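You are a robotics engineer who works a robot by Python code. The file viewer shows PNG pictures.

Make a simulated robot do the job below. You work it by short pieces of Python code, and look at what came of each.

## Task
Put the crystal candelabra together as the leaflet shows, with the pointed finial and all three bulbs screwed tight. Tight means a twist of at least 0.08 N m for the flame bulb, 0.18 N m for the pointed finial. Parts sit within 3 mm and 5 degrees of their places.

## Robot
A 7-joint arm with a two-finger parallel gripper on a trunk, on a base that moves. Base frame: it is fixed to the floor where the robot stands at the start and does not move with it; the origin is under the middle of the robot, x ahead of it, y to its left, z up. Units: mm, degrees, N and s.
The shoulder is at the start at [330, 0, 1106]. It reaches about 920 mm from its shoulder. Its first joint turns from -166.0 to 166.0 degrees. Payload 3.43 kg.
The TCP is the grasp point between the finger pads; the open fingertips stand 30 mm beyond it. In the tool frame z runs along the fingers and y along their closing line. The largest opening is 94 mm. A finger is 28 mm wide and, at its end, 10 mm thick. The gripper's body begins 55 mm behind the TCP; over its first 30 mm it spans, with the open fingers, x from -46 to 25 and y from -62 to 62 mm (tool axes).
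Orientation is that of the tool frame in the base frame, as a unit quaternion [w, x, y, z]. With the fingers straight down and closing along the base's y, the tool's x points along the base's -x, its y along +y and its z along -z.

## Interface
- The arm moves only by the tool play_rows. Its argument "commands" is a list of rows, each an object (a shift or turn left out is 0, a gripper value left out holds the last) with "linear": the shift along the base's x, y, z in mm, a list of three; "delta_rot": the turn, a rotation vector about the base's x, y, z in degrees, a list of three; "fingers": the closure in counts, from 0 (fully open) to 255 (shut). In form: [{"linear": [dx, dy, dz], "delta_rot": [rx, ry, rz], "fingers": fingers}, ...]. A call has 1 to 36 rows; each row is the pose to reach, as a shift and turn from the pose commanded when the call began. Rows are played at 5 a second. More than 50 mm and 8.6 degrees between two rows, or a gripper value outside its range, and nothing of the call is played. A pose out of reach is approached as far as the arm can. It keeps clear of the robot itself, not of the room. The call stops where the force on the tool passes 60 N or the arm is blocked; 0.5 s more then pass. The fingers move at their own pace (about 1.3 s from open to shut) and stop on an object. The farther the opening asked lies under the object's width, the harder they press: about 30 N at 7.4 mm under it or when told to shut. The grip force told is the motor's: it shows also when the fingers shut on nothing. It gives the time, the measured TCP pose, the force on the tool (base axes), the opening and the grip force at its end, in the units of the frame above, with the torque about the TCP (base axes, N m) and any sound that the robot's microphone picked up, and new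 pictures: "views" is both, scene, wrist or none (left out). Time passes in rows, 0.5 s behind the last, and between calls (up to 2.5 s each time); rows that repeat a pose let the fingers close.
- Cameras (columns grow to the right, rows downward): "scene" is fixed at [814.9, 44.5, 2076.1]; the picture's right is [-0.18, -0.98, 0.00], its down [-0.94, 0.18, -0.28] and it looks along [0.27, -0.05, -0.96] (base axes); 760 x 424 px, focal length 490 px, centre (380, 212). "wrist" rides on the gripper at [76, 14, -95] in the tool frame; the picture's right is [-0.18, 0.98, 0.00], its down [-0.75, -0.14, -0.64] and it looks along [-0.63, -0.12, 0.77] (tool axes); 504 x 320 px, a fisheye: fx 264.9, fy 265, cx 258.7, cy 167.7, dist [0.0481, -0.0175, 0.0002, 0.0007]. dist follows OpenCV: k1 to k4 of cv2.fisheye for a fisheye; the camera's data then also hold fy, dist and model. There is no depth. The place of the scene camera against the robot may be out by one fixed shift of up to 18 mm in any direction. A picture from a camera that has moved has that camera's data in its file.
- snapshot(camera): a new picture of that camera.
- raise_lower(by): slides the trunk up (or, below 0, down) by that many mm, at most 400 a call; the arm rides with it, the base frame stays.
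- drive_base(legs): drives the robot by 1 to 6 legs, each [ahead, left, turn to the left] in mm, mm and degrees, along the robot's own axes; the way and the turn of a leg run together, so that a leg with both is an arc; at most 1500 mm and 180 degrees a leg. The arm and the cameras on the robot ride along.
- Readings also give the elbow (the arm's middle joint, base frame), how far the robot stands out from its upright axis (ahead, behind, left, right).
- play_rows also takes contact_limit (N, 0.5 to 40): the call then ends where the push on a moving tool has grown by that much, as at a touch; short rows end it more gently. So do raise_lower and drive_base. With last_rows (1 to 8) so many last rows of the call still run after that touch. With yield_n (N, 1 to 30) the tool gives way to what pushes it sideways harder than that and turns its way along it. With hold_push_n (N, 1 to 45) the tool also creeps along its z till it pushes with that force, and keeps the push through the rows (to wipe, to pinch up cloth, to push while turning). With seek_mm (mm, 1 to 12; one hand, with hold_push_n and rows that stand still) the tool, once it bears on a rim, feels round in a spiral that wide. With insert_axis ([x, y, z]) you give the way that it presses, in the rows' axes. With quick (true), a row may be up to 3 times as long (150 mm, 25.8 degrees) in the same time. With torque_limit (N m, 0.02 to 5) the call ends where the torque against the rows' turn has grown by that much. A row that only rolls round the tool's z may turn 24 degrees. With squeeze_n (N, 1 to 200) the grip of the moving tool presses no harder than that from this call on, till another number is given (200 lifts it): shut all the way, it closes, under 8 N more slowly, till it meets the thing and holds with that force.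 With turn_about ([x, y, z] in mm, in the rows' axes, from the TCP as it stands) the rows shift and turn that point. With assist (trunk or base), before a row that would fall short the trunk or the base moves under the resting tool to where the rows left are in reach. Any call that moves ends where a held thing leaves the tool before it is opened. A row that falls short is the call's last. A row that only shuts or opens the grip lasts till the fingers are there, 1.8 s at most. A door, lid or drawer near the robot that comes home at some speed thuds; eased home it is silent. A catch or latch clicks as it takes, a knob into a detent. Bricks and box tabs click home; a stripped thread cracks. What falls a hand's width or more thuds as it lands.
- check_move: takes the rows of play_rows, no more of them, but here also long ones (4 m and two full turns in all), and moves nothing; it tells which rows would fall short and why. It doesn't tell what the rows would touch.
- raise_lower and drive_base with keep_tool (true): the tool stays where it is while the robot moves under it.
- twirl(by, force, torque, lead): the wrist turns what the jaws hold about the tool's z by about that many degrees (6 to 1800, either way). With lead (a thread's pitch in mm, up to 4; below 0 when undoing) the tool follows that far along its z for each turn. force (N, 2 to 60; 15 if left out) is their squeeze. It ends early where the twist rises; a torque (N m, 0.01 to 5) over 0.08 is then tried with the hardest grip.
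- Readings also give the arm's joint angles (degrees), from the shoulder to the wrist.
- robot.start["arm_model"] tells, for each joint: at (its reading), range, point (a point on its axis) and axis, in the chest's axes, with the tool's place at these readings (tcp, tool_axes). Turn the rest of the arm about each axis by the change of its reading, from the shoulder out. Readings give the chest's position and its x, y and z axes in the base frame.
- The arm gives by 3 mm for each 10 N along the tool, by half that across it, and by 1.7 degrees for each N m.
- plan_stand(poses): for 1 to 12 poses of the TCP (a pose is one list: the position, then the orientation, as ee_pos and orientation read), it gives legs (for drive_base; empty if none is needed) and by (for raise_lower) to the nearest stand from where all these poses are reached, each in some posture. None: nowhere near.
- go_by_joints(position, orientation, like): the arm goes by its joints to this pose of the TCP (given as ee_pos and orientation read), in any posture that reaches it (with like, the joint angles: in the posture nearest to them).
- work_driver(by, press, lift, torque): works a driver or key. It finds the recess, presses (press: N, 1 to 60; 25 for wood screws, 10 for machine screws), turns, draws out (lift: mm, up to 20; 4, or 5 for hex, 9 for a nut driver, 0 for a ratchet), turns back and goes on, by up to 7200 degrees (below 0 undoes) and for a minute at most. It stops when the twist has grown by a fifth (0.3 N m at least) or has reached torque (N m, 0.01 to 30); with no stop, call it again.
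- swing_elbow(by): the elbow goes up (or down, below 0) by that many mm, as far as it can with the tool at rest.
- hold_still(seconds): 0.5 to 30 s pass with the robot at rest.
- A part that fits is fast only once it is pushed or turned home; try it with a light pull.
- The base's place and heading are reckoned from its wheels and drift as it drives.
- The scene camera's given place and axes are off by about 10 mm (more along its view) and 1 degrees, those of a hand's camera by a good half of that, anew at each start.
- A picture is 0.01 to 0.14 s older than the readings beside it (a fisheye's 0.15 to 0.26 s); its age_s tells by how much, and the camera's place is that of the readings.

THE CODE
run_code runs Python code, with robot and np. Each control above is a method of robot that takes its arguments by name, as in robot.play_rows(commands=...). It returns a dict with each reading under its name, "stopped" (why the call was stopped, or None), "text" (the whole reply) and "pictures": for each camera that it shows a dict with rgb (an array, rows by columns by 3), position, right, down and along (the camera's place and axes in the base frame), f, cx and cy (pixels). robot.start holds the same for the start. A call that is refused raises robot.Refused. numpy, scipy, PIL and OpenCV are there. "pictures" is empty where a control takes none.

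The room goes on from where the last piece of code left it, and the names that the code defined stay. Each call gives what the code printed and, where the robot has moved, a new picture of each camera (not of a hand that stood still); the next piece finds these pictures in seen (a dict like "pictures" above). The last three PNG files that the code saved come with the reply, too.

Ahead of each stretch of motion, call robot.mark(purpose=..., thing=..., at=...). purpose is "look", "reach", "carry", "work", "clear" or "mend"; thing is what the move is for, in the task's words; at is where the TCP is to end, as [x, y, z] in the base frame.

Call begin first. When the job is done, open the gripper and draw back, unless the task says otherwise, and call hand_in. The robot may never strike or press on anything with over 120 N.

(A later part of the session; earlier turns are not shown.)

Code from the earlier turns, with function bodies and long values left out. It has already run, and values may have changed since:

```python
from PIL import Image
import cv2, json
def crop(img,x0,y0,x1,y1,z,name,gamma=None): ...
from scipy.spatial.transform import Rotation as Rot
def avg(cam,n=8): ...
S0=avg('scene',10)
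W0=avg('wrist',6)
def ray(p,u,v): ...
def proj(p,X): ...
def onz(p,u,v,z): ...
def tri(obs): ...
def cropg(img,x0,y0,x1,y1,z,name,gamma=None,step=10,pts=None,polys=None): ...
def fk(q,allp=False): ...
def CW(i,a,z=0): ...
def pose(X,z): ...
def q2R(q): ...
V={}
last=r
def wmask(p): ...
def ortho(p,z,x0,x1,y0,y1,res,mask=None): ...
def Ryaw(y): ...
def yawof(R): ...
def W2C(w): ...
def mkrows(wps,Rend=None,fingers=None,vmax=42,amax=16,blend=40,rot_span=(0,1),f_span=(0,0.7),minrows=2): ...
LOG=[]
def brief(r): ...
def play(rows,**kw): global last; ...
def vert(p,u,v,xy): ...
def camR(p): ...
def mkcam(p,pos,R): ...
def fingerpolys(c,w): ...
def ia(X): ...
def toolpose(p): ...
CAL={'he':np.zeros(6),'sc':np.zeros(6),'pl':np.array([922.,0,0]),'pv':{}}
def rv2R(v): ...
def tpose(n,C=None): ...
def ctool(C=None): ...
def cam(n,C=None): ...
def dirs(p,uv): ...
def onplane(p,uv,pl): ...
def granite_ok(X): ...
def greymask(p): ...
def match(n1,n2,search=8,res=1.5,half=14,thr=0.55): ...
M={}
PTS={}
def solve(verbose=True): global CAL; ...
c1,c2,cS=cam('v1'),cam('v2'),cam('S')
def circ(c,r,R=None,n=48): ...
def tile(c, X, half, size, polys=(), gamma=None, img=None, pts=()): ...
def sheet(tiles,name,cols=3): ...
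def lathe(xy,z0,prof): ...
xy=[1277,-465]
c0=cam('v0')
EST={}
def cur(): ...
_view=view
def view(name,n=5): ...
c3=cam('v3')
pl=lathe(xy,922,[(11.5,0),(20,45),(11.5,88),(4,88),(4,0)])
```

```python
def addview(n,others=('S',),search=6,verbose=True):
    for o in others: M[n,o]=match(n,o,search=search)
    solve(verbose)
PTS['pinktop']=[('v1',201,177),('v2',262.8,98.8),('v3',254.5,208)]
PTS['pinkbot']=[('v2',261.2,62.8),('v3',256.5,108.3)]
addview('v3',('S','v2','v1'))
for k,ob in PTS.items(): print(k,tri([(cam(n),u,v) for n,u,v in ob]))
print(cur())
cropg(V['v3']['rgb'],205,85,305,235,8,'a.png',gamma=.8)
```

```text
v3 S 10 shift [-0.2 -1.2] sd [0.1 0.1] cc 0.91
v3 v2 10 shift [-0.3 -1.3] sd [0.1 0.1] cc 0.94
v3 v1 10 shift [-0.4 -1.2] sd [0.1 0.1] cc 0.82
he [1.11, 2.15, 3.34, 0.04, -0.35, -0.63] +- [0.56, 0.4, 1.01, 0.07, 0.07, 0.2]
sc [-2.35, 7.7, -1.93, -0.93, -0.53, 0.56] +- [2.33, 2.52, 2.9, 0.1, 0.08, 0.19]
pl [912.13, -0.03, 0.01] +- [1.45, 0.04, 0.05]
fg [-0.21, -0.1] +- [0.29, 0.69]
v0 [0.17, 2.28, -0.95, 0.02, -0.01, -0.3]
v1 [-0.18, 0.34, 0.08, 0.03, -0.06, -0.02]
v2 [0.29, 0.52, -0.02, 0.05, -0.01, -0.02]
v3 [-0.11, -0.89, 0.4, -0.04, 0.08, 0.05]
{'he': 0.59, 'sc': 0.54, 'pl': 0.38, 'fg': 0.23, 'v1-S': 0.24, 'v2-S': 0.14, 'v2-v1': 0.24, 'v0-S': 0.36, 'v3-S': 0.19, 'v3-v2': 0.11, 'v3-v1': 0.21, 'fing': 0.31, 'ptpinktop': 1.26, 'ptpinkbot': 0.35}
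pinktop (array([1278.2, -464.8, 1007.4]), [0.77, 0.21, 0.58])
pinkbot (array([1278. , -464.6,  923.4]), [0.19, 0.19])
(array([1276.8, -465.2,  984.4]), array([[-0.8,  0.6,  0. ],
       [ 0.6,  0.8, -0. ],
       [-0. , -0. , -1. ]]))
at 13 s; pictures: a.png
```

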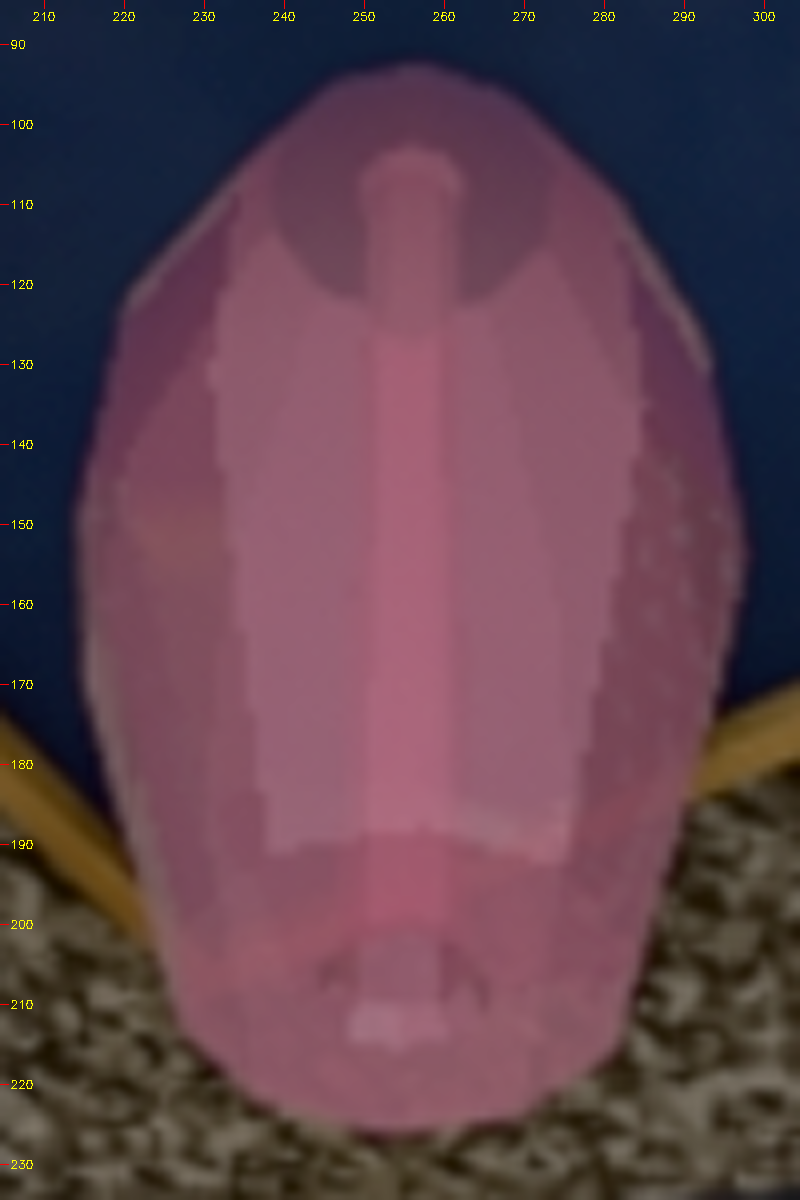

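```python
CMD={'p':np.array([1276.7,-465.0,984.4]),'R':Ryaw(-40)@tpose('v2')[1].T@Ryaw(-40)}
meas=cur
def cur(): return CMD['p'].copy(),CMD['R'].copy()
def play(rows,**kw):
    global last
    last=robot.play_rows(commands=rows,**kw); LOG.append({k:v for k,v in last.items() if k!='pictures'}); brief(last)
    if last['stopped'] or 'hold_push_n' in kw or 'yield_n' in kw:
        CMD['p']=np.array(last['ee_pos'],float); CMD['R']=q2R(last['orientation']); print('   (command re-synced)')
    else:
        CMD['p']=CMD['p']+np.array(rows[-1].get('linear',[0,0,0])); CMD['R']=rv2R(rows[-1].get('delta_rot',[0,0,0]))@CMD['R']
        print('   cmd',CMD['p'],'meas-cmd',np.array(last['ee_pos'])-CMD['p'])
    return last
def rowto(p,R=None,fingers=None):
    p0,Rc=cur(); row={'linear':[round(float(x),2) for x in np.array(p)-p0]}
    if R is not None: row['delta_rot']=[round(float(x),3) for x in np.degrees(Rot.from_matrix(R@Rc.T).as_rotvec())]
    if fingers is not None: row['fingers']=fingers
    return row
robot.mark(purpose='reach',thing='pink crystal',at=[1278,-464.7,984.4])
play([rowto([1278,-464.7,984.4],Ryaw(-40),255)]*6,squeeze_n=20)
p=view('v4'); cropg(p['rgb'],185,85,325,235,7,'a.png',gamma=.8)
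```

```text
t 14.6 pos [1278.9, -464.2, 985.9] yaw -40.1 tilt [0.07, -0.15] F [-0.5, -1.0, 1.2] T [0.03, 0.05, 0.0] w 40.3 ff 17.6 | stop: None
   q [-3.3, 74.6, 96.2, 59.2, -79.7, -76.8, -18.9] elbow [1137.8, -177.2, 1269.9] chest [779.4, -153.4, 1373.8] base [450.6, -149.9, -0.8]
    mean force : [-0.2, 0.08, 0.11]
    joints allow a turn about the tool's z of : [190.0, -150.0]
   cmd [1278.  -464.7  984.4] meas-cmd [0.9 0.5 1.5]
v4 pose [1278.4 -464.9  985.2] yaw -39.96 tilt [0.03, -0.23] cam-ee [-0.9 -1.4 -1.4]
at 15 s; pictures: scene, wrist, a.png
```

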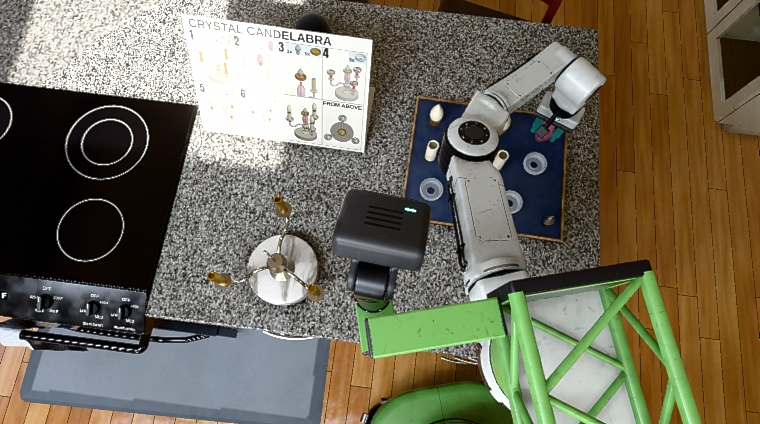

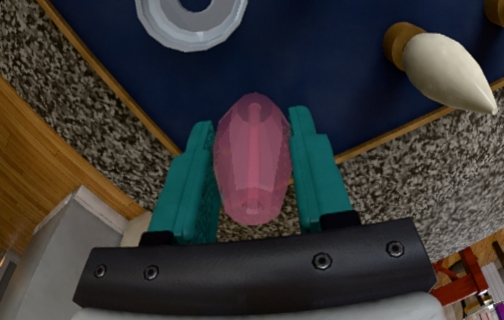

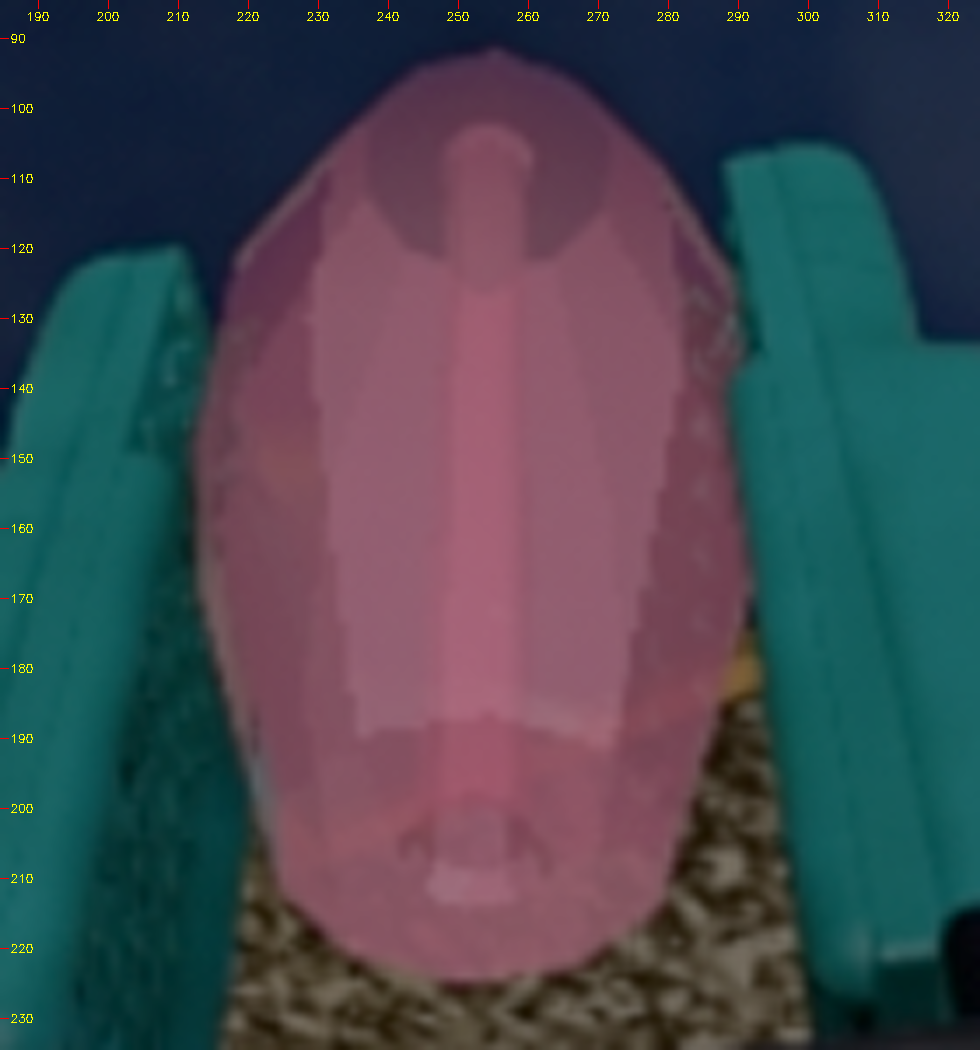

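```python
tgt=[1050.5,225.7,1241]
rows=mkrows([[1278,-464.7,1150],[1100,100,1245],tgt],Ryaw(25),blend=[(90,150),100],rot_span=(0.1,0.95),vmax=46)
ck=robot.check_move(commands=rows)['text']; print(len(rows),ck)
if ck.startswith('every'):
    robot.mark(purpose='carry',thing='pink crystal',at=tgt)
    play(rows)
    p=view('v5'); S5=avg('scene',4); cropg(p['rgb'],0,0,504,320,3,'a.png',step=20,gamma=0.8)
```

```text
22 every row is in reach
t 15.8 pos [1274.0, -456.3, 1094.8] yaw -37.8 tilt [-0.15, -0.07] F [0.2, -0.2, 0.0] T [-0.01, -0.01, -0.02] w 34.5 ff 0.0 | stop: stopped in row 5: the held thing left the tool; the commanded pose is now the measured one
   q [-7.1, 83.5, 92.2, 68.6, -84.8, -85.5, -25.1] elbow [1149.1, -151.4, 1327.9] chest [779.4, -153.3, 1373.6] base [450.6, -149.9, -0.8]
    joints allow a turn about the tool's z of : [190.0, -150.0]
    stopped in row 5 : the held thing left the tool; the commanded pose is now the measured one
   (command re-synced)
v5 pose [1274.  -457.  1095.1] yaw -37.86 tilt [-0.15, -0.04] cam-ee [ 0.1 -1.4  0.5]
at 17 s; pictures: scene, wrist, a.png
```

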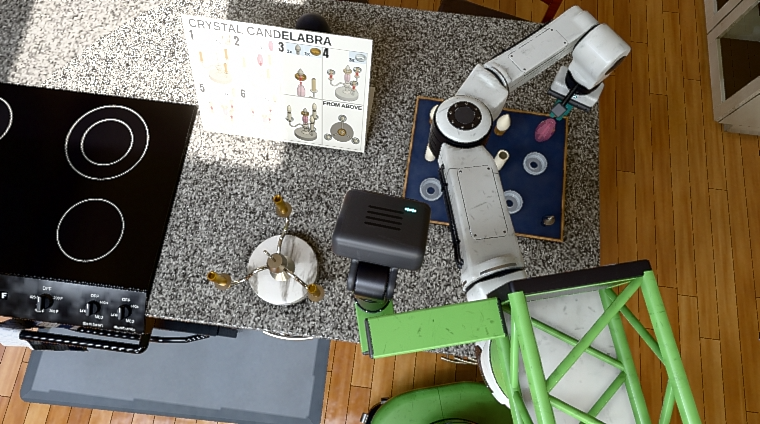

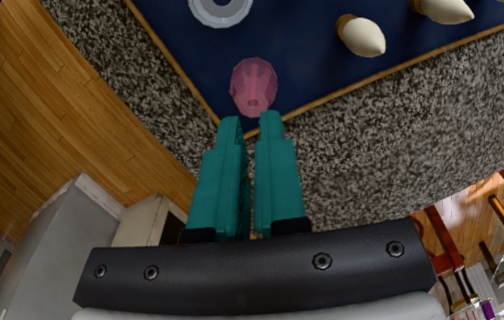

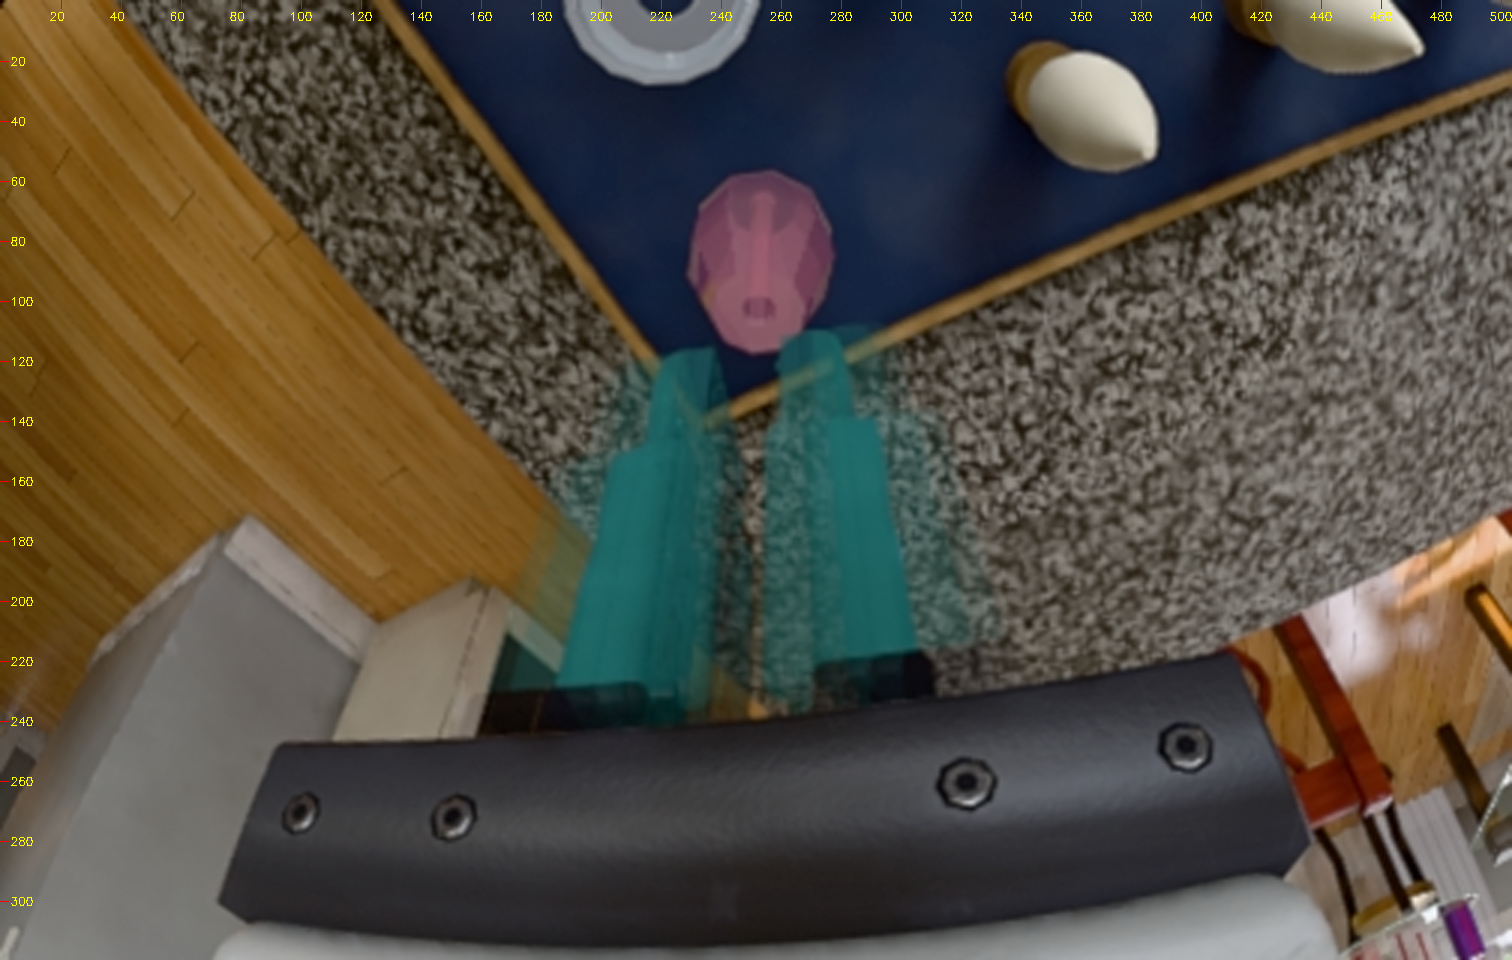

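```python
print(last['text'])
p=view('v5b'); 
cropg(p['rgb'],170,45,330,250,5,'a.png',gamma=.7,polys=fingerpolys(ctool(),0))
addview('v5b',('S','v2'),verbose=False); c5=cam('v5b'); print(CAL['pv']['v5b'])
xy=[1278.1,-464.7]
pl=lathe(xy,923.4,[(11.5,0),(11.5,84),(4,84),(4,0)])
S5=avg('scene',8); cS=cam('S')
sheet([tile(c5,[*xy,965],40,500,pl,gamma=.7),tile(cS,[*xy,965],45,500,pl,gamma=.7),tile(cS,[*xy,965],45,500,pl,gamma=.7,img=S5['rgb'])],'b.png')
```

```text
t: 15.8
ee_pos: [1274.0, -456.3, 1094.8]
orientation: [-0.001, 0.324, 0.946, -0.001]
force: [0.2, -0.2, 0.0]
torque: [-0.01, -0.01, -0.02]
gripper_width: 34.5
finger_force: 0.0
joint angles: [-7.1, 83.5, 92.2, 68.6, -84.8, -85.5, -25.1]
elbow: [1149.1, -151.4, 1327.9]
joints allow a turn about the tool's z of: [190.0, -150.0]
trunk travel left (down, up): [-568.0, 42.0]
robot x, y, heading: [450.6, -149.9, -0.8]
stands out: [935.0, 450.0, 313.0, 347.0]
chest position: [779.4, -153.3, 1373.6]
chest axes: [[0.9998, -0.0186, -0.0002], [0.0186, 0.9998, -0.0001], [0.0002, 0.0, 1.0]]
stopped in row 5: the held thing left the tool; the commanded pose is now the measured one
v5b pose [1274.  -457.  1095.1] yaw -37.86 tilt [-0.15, -0.04] cam-ee [ 0.1 -1.4  0.5]
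v5b S 46 shift [0.  1.4] sd [0.1 0.1] cc 0.95
v5b v2 29 shift [-0.1  1.4] sd [0.1 0.1] cc 0.99
[-0.2  0.7 -0.   0.  -0.   0. ]
at 17 s; pictures: a.png, b.png
```

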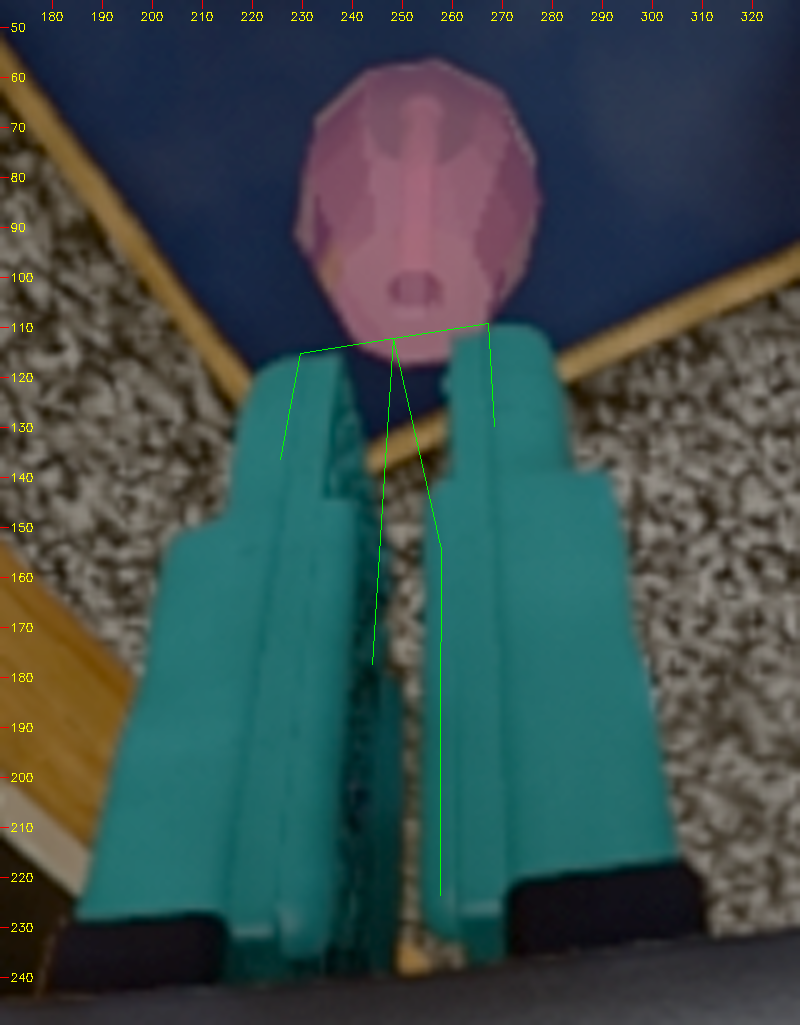

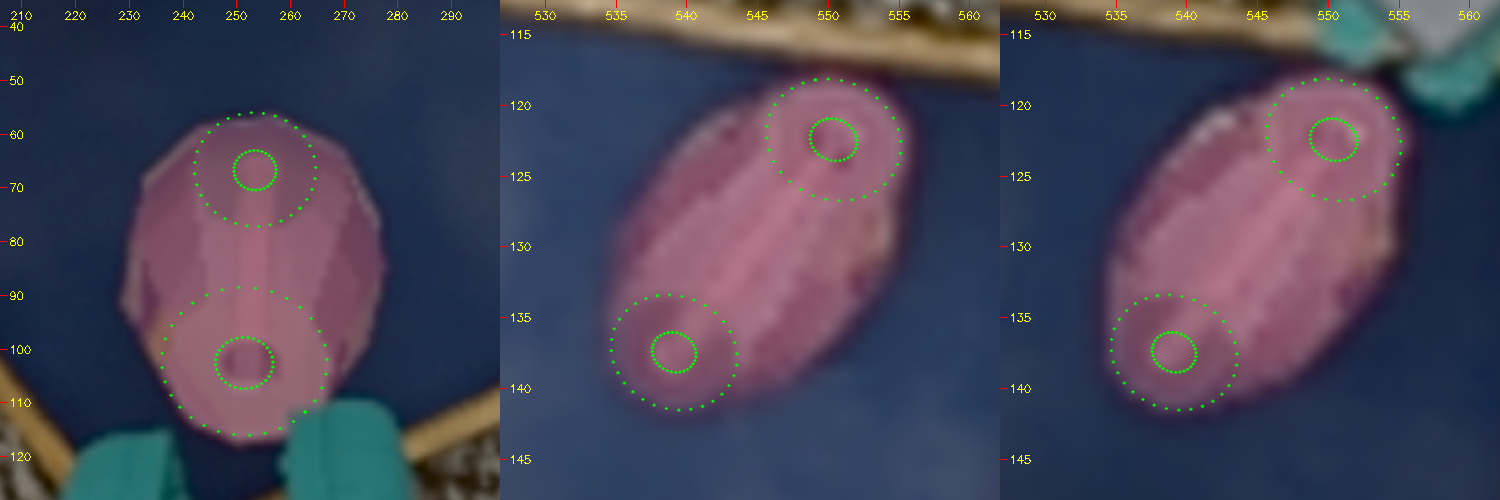

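```python
ct=ctool()
def fingtri(obs,sy):
    return tri([(mkcam(W0,ct['position']-np.array([0,sy*w/2,0]),camR(ct)),u,v) for w,u,v in obs])
print('R tip',fingtri([(94.1,338.3,100.5),(70.5,316.2,104),(40.8,288,107.3),(11.5,259.5,111.5)],1))
print('L tip',fingtri([(94.1,166.3,129),(70.5,184.5,125),(40.8,211,119.5),(11.5,237.7,115)],-1))
print('R step',fingtri([(94.1,348.5,129.5),(70.5,320.5,132),(40.8,289.5,136.5),(11.5,256.5,141.5)],1))
print('L step',fingtri([(94.1,158,159),(70.5,181,154),(40.8,209,150),(11.5,241,145)],-1))
print('R outer step',fingtri([(94.1,384,128),(70.5,359,131),(11.5,291.5,139.5)],1))
print('L outer step',fingtri([(94.1,128,165),(70.5,147,161),(11.5,203,151.5)],-1))
print('R pad base',fingtri([(94.1,383,212),(70.5,346,216),(40.8,300,223),(11.5,255,228)],1))
print('L pad base',fingtri([(94.1,128,237),(70.5,155,238),(11.5,236.5,232)],-1))
# crystal profile from silhouette in v3
c3=cam('v3'); a=V['v3']['rgb'].astype(int); m=((a[...,0]-a[...,1])>22)&(a[...,2]>a[...,1])
for h in range(0,86,4):
    rr=[r for r in np.arange(5,25,.25) if all(m[int(round(v)),int(round(u))] for u,v in proj(c3,circ([*xy,923.4+h],r)))]
    print(h,max(rr) if rr else None,end='; ')
```

```text
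R tip (array([13.2,  0.2, 30. ]), [0.14, 0.25, 0.15, 0.11])
L tip (array([13.3,  0.1, 29.7]), [0.39, 0.36, 0.25, 0.17])
R step (array([11.4, -1.7,  5.7]), [0.46, 0.67, 0.27, 0.03])
L step (array([11.3,  2.7,  4.8]), [0.37, 0.52, 0.34, 0.1])
R outer step (array([13. , 13.8,  0.9]), [0.1, 0.08, 0.14])
L outer step (array([ 11.4, -15.1,   3.9]), [0.31, 0.13, 0.23])
R pad base (array([ 10.6,  -2.2, -41.1]), [0.45, 0.34, 0.14, 0.21])
L pad base (array([ 10.7,   3.4, -41.6]), [0.54, 0.28, 0.27])
0 9.25; 4 11.0; 8 13.0; 12 14.5; 16 15.5; 20 16.5; 24 17.25; 28 18.25; 32 19.25; 36 19.5; 40 20.25; 44 20.25; 48 20.25; 52 19.5; 56 19.0; 60 17.75; 64 16.25; 68 15.25; 72 14.5; 76 12.75; 80 12.0; 84 10.5;
at 17 s; pictures: none, as the robot has not moved
```

```python
cS=cam('S'); T=onz(cS,264.3,250.5,1135); print('rod',T,vert(cS,274,260.3,T))
t5,R5=tpose('v5b'); CMD['p']=t5; CMD['R']=R5
g=[1278.1,-464.7,968.5]
robot.mark(purpose='mend',thing='pink crystal',at=g)
rows=[{'fingers':W2C(68)}]+mkrows([[1278.1,-464.7,1060],g],Ryaw(-38),W2C(68),amax=8,blend=15)
print([r['linear'][2] for r in rows[1:]])
play(rows,squeeze_n=200)
p=view('v6'); c=cam('v6')
pl=lathe(xy,923.4,[(10.5,0),(20.5,43),(10.5,84),(4,84),(4,0)])
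sheet([tile(c,[*xy,975],60,700,pl,gamma=.7)],'a.png',1)
```

```text
rod [1049.8  226.  1135. ] [1049.7  226.1 1036.5]
[-3.85, -15.4, -34.86, -62.73, -90.65, -110.58, -122.55, -126.54]
t 19.9 pos [1279.4, -465.7, 970.3] yaw -37.9 tilt [0.04, 0.11] F [0.4, 0.7, -0.4] T [0.01, -0.01, 0.01] w 67.4 ff 0.1 | stop: None
   q [-2.3, 72.8, 95.6, 56.8, -78.3, -76.1, -19.9] elbow [1135.6, -185.5, 1261.4] chest [779.2, -152.6, 1374.1] base [450.6, -149.9, -0.8]
    joints allow a turn about the tool's z of : [190.0, -150.0]
   cmd [1278.1 -464.7  968.5] meas-cmd [ 1.3 -1.   1.8]
v6 pose [1278.8 -465.9  969.6] yaw -37.90 tilt [-0.01, 0.05] cam-ee [-1.1 -0.3 -1.5]
at 20 s; pictures: scene, wrist, a.png
```

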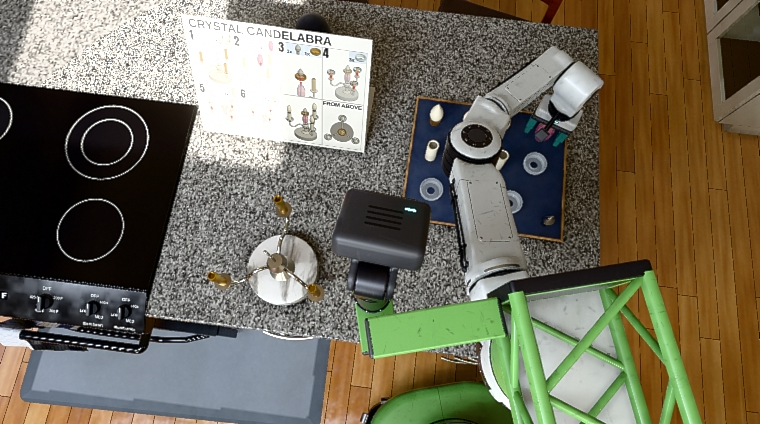

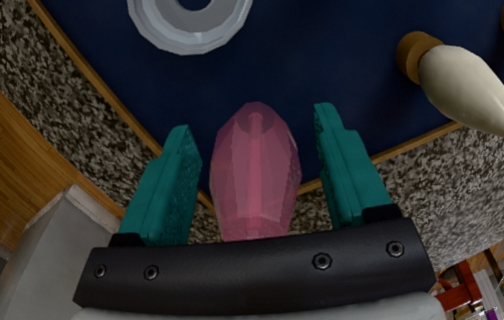

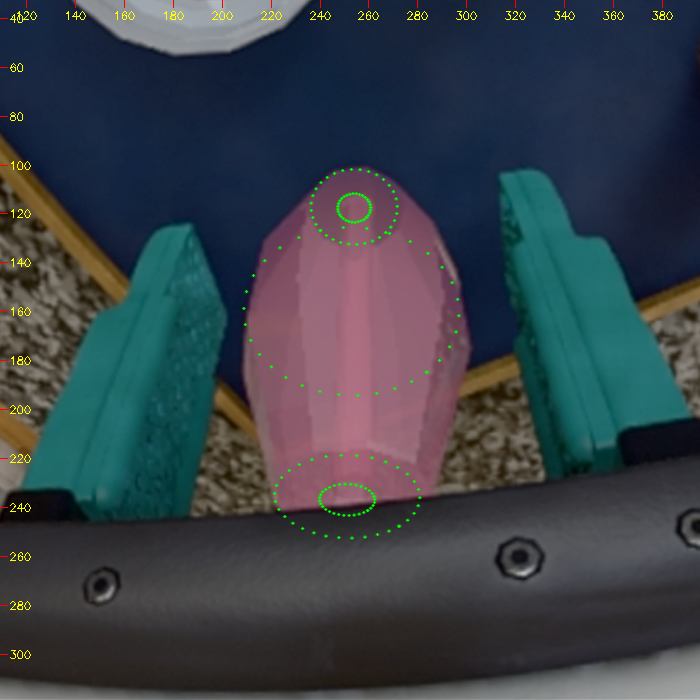

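```python
play([{'fingers':255}])
view('v7')
robot.mark(purpose='carry',thing='pink crystal',at=[1050,226,1226])
play([{'linear':[0,0,z]} for z in (1.5,4,7,10)])
view('v8')
a=np.hstack([V['v7']['rgb'][85:250,185:325],V['v8']['rgb'][85:250,185:325]]); crop(a,0,0,280,165,5,'a.png',gamma=.7)
```

```text
t 21.1 pos [1280.1, -465.9, 968.2] yaw -37.9 tilt [0.04, 0.11] F [-0.8, 0.7, 0.9] T [0.02, 0.02, 0.0] w 40.0 ff 30.2 | stop: None
   q [-2.3, 72.9, 95.6, 56.6, -78.3, -76.2, -19.7] elbow [1135.6, -185.5, 1261.4] chest [779.1, -152.6, 1374.1] base [450.6, -149.9, -0.8]
    mean force : [-0.35, 0.08, 0.27]
    joints allow a turn about the tool's z of : [190.0, -150.0]
   cmd [1278.1 -464.7  968.5] meas-cmd [ 2.  -1.2 -0.3]
v7 pose [1279.7 -465.8  968.4] yaw -37.80 tilt [-0.02, 0.17] cam-ee [-0.9  0.2  0.3]
t 22.3 pos [1278.6, -466.0, 978.2] yaw -37.9 tilt [0.36, -0.0] F [2.5, -1.1, -3.4] T [-0.06, -0.1, -0.01] w 40.0 ff 30.0 | stop: None
   q [-3.0, 73.5, 95.3, 58.4, -78.1, -76.8, -20.7] elbow [1133.7, -178.8, 1265.2] chest [779.4, -152.7, 1374.1] base [450.7, -149.9, -0.8]
    joints allow a turn about the tool's z of : [190.0, -150.0]
   cmd [1278.1 -464.7  978.5] meas-cmd [ 0.5 -1.3 -0.3]
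v8 pose [1278.2 -466.8  977.8] yaw -37.92 tilt [0.3, -0.03] cam-ee [-0.8 -1.6 -0.8]
at 22 s; pictures: scene, wrist, a.png
```

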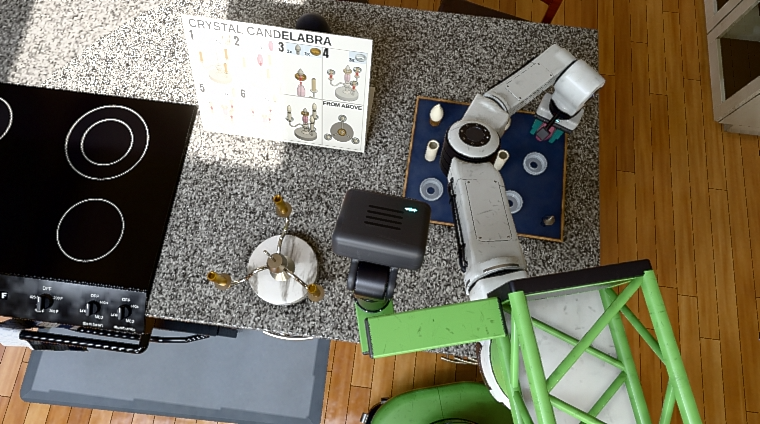

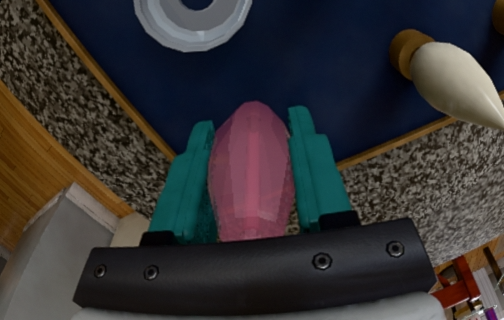

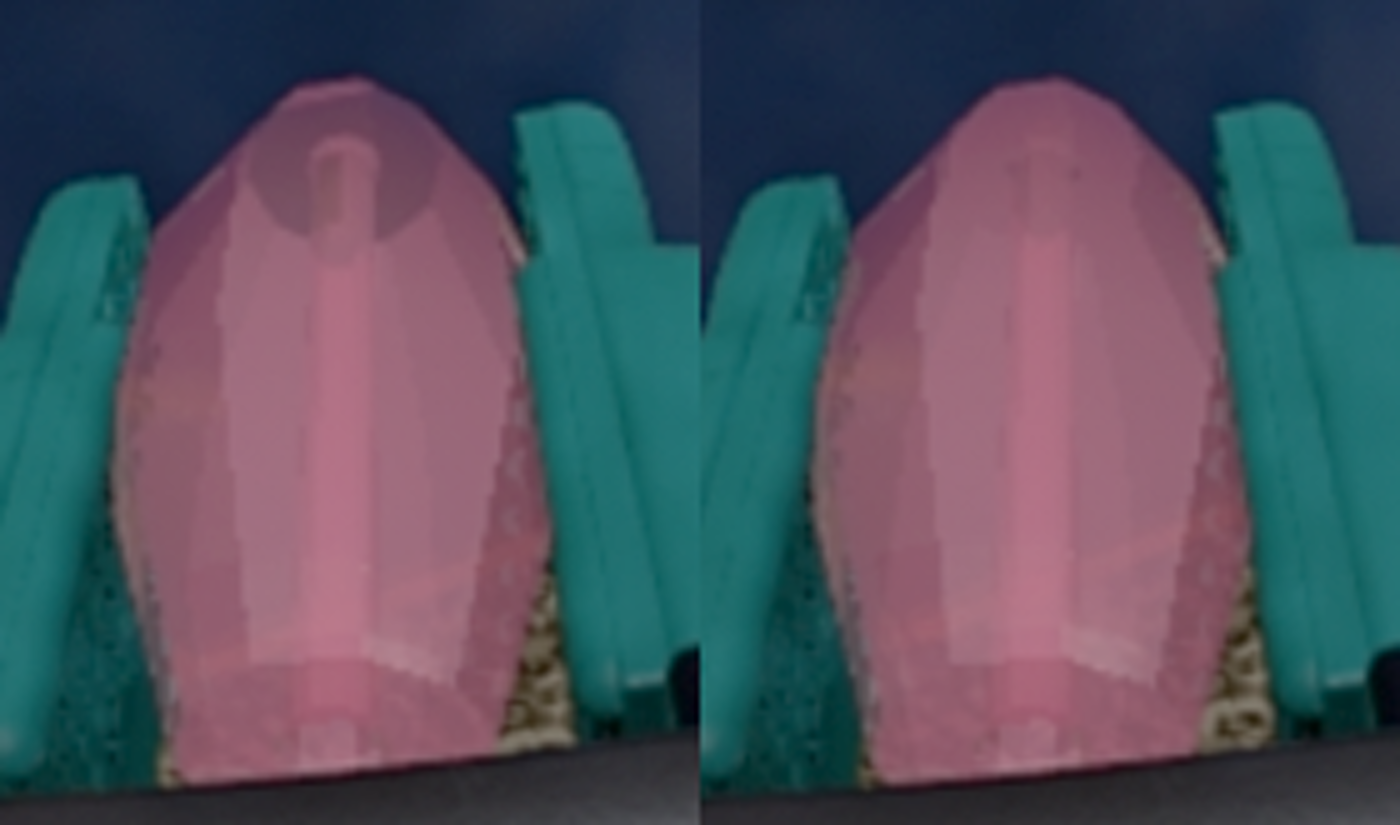

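```python
def chain(pre,wps,Rend,**kw):
    # slow first rows, then a flowing path, in one call
    save=dict(CMD); d=np.array(pre[-1]['linear']); CMD['p']=CMD['p']+d
    rows=mkrows(wps,Rend,**kw); CMD.update(save)
    for r in rows: r['linear']=[round(float(x),2) for x in np.array(r['linear'])+d]
    return pre+rows
tgt=[1050,226,1226]
p0=cur()[0]
rows=chain([{'linear':[0.8,-0.4,z]} for z in (2,5,8,11,15,20)],[[p0[0]+.8,p0[1]-.4,1140],[1100,100,1232],tgt],Ryaw(25),blend=[(80,150),100],rot_span=(0.1,0.95),vmax=46,amax=14)
print(len(rows))
play(rows)
p=view('v9'); S9=avg('scene',4); cropg(p['rgb'],0,0,504,320,3,'a.png',step=20,gamma=0.8)
```

```text
28
t 28.8 pos [1051.5, 225.0, 1226.4] yaw 25.2 tilt [-0.02, 0.11] F [0.3, 0.4, -2.3] T [0.02, 0.01, -0.02] w 40.3 ff 30.2 | stop: None
   q [-104.2, 85.8, 76.6, 97.6, -87.4, -103.8, -18.6] elbow [729.6, 215.7, 1352.0] chest [778.6, -152.8, 1372.9] base [450.6, -149.9, -0.8]
    joints allow a turn about the tool's z of : [190.0, -150.0]
   cmd [1050.  226. 1226.] meas-cmd [ 1.5 -1.   0.4]
v9 pose [1050.8  224.9 1225.6] yaw 25.06 tilt [0.09, 0.16] cam-ee [-1.4 -0.1 -1.6]
at 29 s; pictures: scene, wrist, a.png
```

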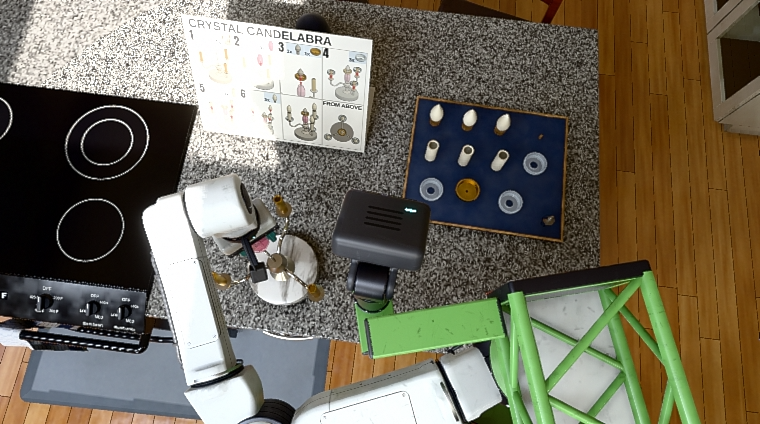

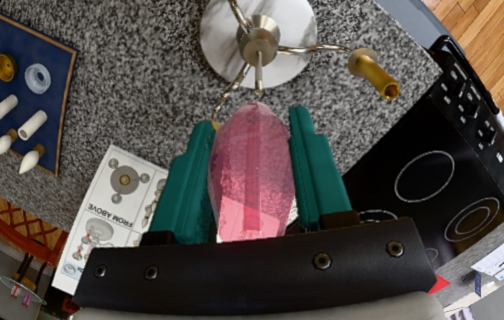

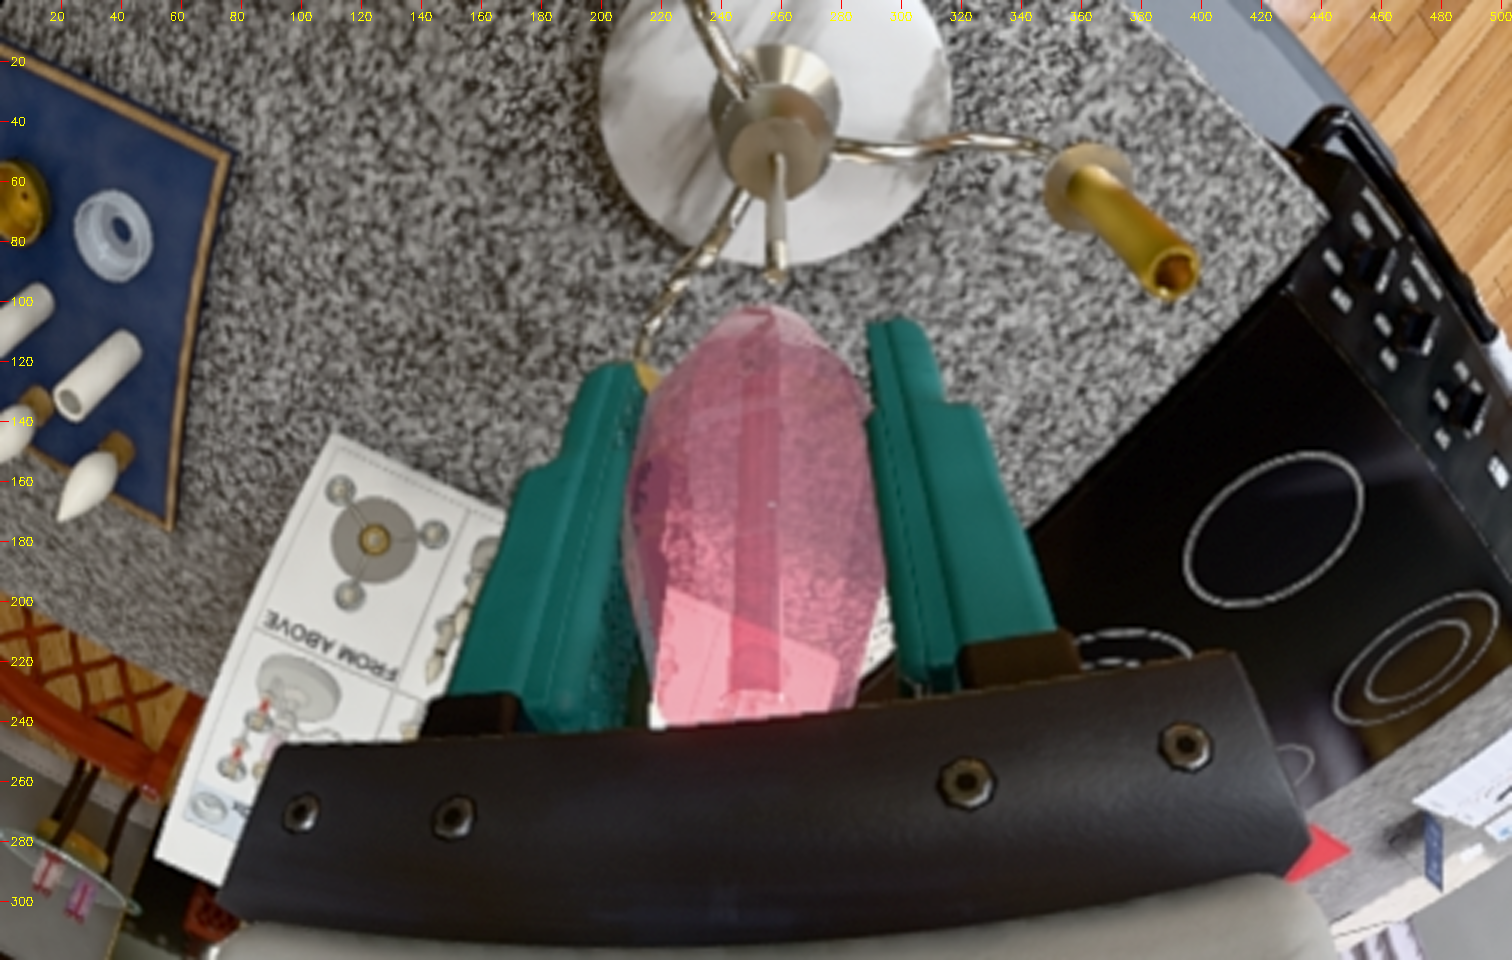

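```python
_gok=granite_ok
def granite_ok(X):
    X=np.atleast_2d(X); return _gok(X)&(np.hypot(X[:,0]-1055,X[:,1]-228)>115)
addview('v9',('S','v0','v1'),search=8)
c9=cam('v9'); cS=cam('S'); c0=cam('v0')
sheet([tile(c9,[1050,226,1100],32,500),tile(c9,[1025,338,1080],35,500),tile(cS,[1050,226,1085],30,500)],'a.png')
cropg(S9['rgb'],225,25,330,150,9,'b.png',gamma=2)
cropg(V['v9']['rgb'],200,75,305,250,6,'c.png')
```

```text
v9 S 136 shift [-0.7 -1.7] sd [0.5 0.8] cc 0.88
v9 v0 16 shift [-1.  -2.9] sd [0.4 0.4] cc 0.67
v9 v1 73 shift [-0.6 -1.7] sd [0.4 0.3] cc 0.92
he [0.95, 2.15, 3.19, 0.02, -0.26, -0.59] +- [0.51, 0.29, 0.99, 0.05, 0.06, 0.08]
sc [0.54, 8.2, 2.11, -0.87, -0.37, 0.47] +- [1.44, 1.48, 1.5, 0.06, 0.07, 0.07]
pl [911.46, -0.01, 0.02] +- [1.22, 0.04, 0.04]
fg [-0.22, -0.09] +- [0.29, 0.69]
v0 [-1.3, 3.32, -0.04, 0.02, -0.07, -0.35]
v1 [0.02, 0.37, 0.36, 0.05, -0.09, -0.06]
v2 [0.31, 0.22, -0.06, 0.04, 0.01, -0.05]
v3 [-0.15, -1.15, 0.13, -0.05, 0.09, 0.04]
v5b [-0.15, 0.68, -0.03, 0.04, -0.02, 0.04]
v9 [-0.02, -0.16, -0.39, -0.06, 0.03, 0.04]
{'he': 0.55, 'sc': 0.49, 'pl': 0.38, 'fg': 0.24, 'v1-S': 0.24, 'v2-S': 0.12, 'v2-v1': 0.22, 'v0-S': 0.39, 'v3-S': 0.2, 'v3-v2': 0.13, 'v3-v1': 0.22, 'v5b-S': 0.12, 'v5b-v2': 0.07, 'v9-S': 0.35, 'v9-v0': 0.59, 'v9-v1': 0.26, 'fing': 0.3, 'ptpinktop': 1.23, 'ptpinkbot': 0.36}
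at 29 s; pictures: a.png, b.png, c.png
```

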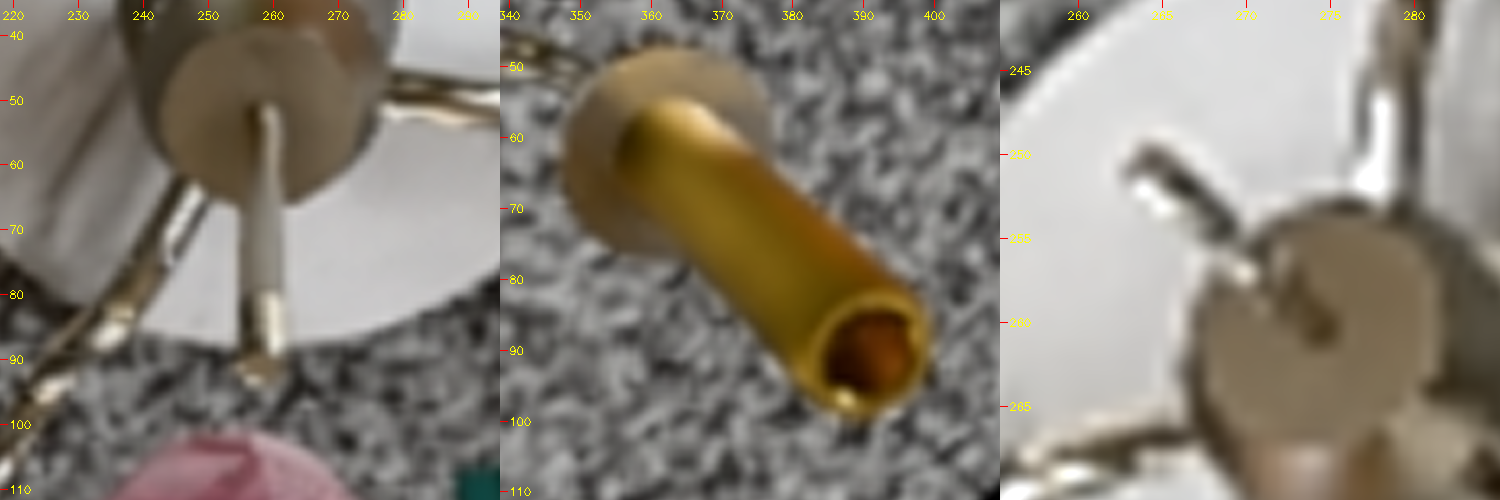

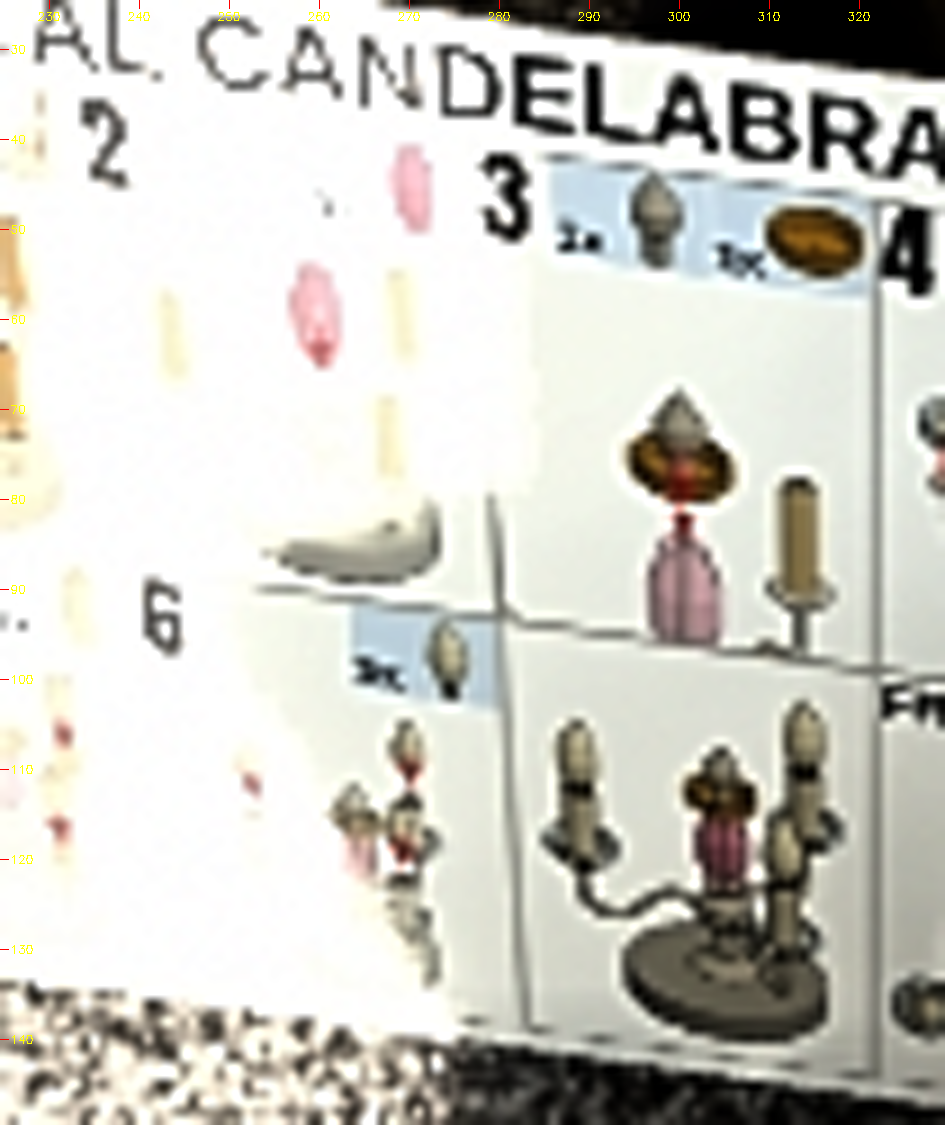

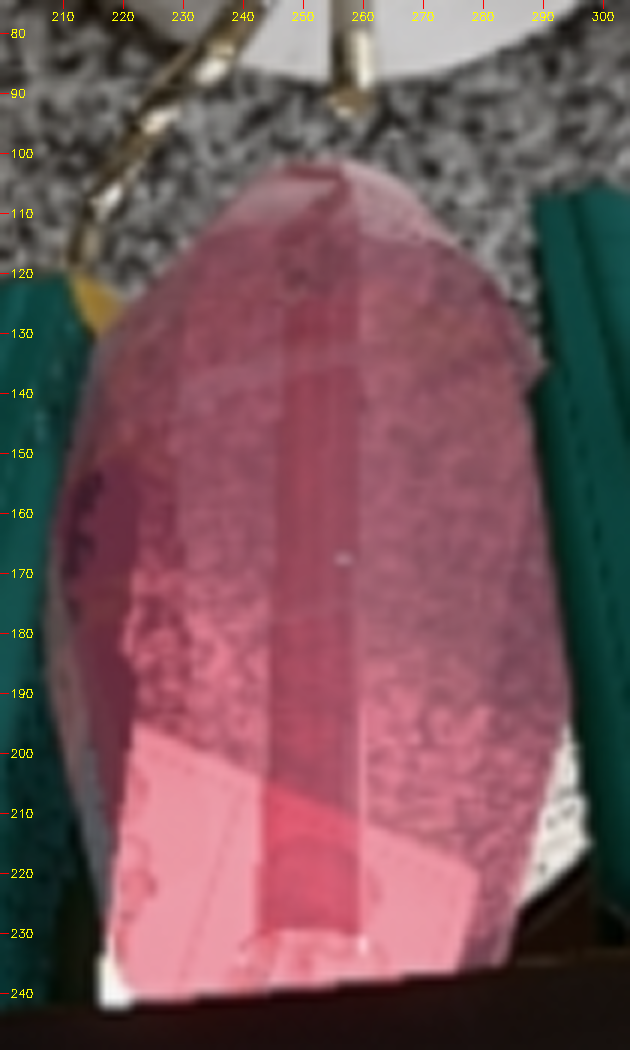

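```python
PTS['rod']=[('S',264.4,250.6),('v0',475.3,255.5),('v9',257.5,91.5)]
PTS['seat']=[('S',274.2,260.2),('v9',258.3,53)]
PTS['pL']=[('S',211,275.3),('v9',389.8,91)]
PTS['pLseat']=[('S',222,281),('v9',362.3,62)]
PTS['pN']=[('S',311.8,287.7),('v0',456.3,232.5)]
M['v6','S']=match('v6','S'); M['v6','v2']=match('v6','v2'); M['v7','S']=match('v7','S'); M['v7','v2']=match('v7','v2')
solve(False)
def P3(k): return tri([(cam(n),u,v) for n,u,v in PTS[k]])
for k in PTS: print(k,P3(k))
for n in ('v6','v7','v9'): print(n,tpose(n)[0])
ct=ctool(); zb=tpose('v7')[0][2]-P3('pinkbot')[0][2]; print('bore bottom in tool',onz(ct,253.2,117.5,zb),'top',onz(ct,251.5,237,zb-84))
t,R=tpose('v9'); print('rod in tool',R.T@(P3('rod')[0]-t),R.T@(P3('seat')[0]-t))
t,R=tpose('v7'); print('pink in tool at grasp',R.T@(P3('pinkbot')[0]-t),R.T@(P3('pinktop')[0]-t))
```

```text
v6 S 4 shift [-0.8 -0.2] sd [0.1 0.1] cc 0.92
v6 v2 4 shift [-1.  -0.3] sd [0.1 0. ] cc 0.96
v7 S 4 shift [ 1.8 -0. ] sd [0.4 0.1] cc 0.95
v7 v2 4 shift [ 1.7 -0.2] sd [0.3 0. ] cc 0.98
pinktop (array([1278.3, -465. , 1007.1]), [0.72, 0.16, 0.57])
pinkbot (array([1278. , -464.8,  923. ]), [0.19, 0.19])
rod (array([1050.4,  227.9, 1135. ]), [0.44, 1.24, 1.01])
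seat (array([1051.5,  228.2, 1030.3]), [0.26, 0.26])
pL (array([1024.4,  339.7, 1114.9]), [0.29, 0.29])
pLseat (array([1024.6,  341.2, 1036.1]), [0.42, 0.42])
pN (array([ 965.6,  148.8, 1113.2]), [0.62, 0.62])
v6 [1278.4 -466.   969.2]
v7 [1279.9 -466.   969. ]
v9 [1050.8  224.8 1225.2]
bore bottom in tool [ 1.6  0.  45.9] top [  1.6   0.7 -38.1]
rod in tool [-0.8  2.8 90.1] [ -1.7   2.5 194.9]
pink in tool at grasp [ 2.2 -0.3 45.9] [  1.9  -0.1 -38.1]
at 29 s; pictures: none, as the robot has not moved
```

```python
def slow(dz,step=4,dxy=(0,0),tail=0):
    n=int(np.ceil(abs(dz)/step)); rows=[{'linear':[dxy[0]*min(1,(k+1)/2),dxy[1]*min(1,(k+1)/2),round(dz*(k+1)/n,2)]} for k in range(n)]
    return rows+[rows[-1]]*tail
t,R=tpose('v9'); goal=t+R@np.array([-2.8,2.6,0]); print(goal)
robot.mark(purpose='carry',thing='pink crystal',at=[goal[0],goal[1],1082])
play(mkrows([[goal[0]-.3,goal[1]+.5,1205],[goal[0]-.3,goal[1]+.5,1186]],Ryaw(25),amax=7,blend=10))
view('v10'); addview('v10',('S','v9'),verbose=False); t,R=tpose('v10'); print(t,'rod in tool',R.T@(P3('rod')[0]-t),R.T@(P3('seat')[0]-t))
c=cam('v10'); sheet([tile(c,[1051,228,1110],35,700,pts=[P3('rod')[0],P3('seat')[0]]),tile(c,[1025,340,1085],35,700,pts=[P3('pL')[0],P3('pLseat')[0]])],'a.png',2)
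```

```text
[1052.2  228.4 1225.2]
t 30.2 pos [1050.8, 229.3, 1187.5] yaw 25.0 tilt [0.0, 0.0] F [-0.5, 1.1, -1.9] T [-0.02, 0.0, -0.02] w 40.3 ff 30.0 | stop: None
   q [-105.7, 88.0, 85.0, 98.0, -88.6, -95.1, -18.2] elbow [719.4, 215.1, 1362.9] chest [778.6, -152.8, 1372.4] base [450.6, -149.9, -0.8]
    joints allow a turn about the tool's z of : [190.0, -150.0]
   cmd [1051.9  228.9 1186. ] meas-cmd [-1.1  0.4  1.5]
v10 pose [1050.4  228.2 1187.3] yaw 25.17 tilt [0.1, 0.03] cam-ee [-0.8 -2.3 -0.4]
v10 S 125 shift [-2.1 -0.2] sd [1.6 0.9] cc 0.89
v10 v9 129 shift [-2.1 -0.2] sd [1.7 0.9] cc 0.96
[1050.1  227.4 1186.6] rod in tool [-1.   0.6 51.3] [ -2.    0.3 156.6]
at 30 s; pictures: scene, wrist, a.png
```

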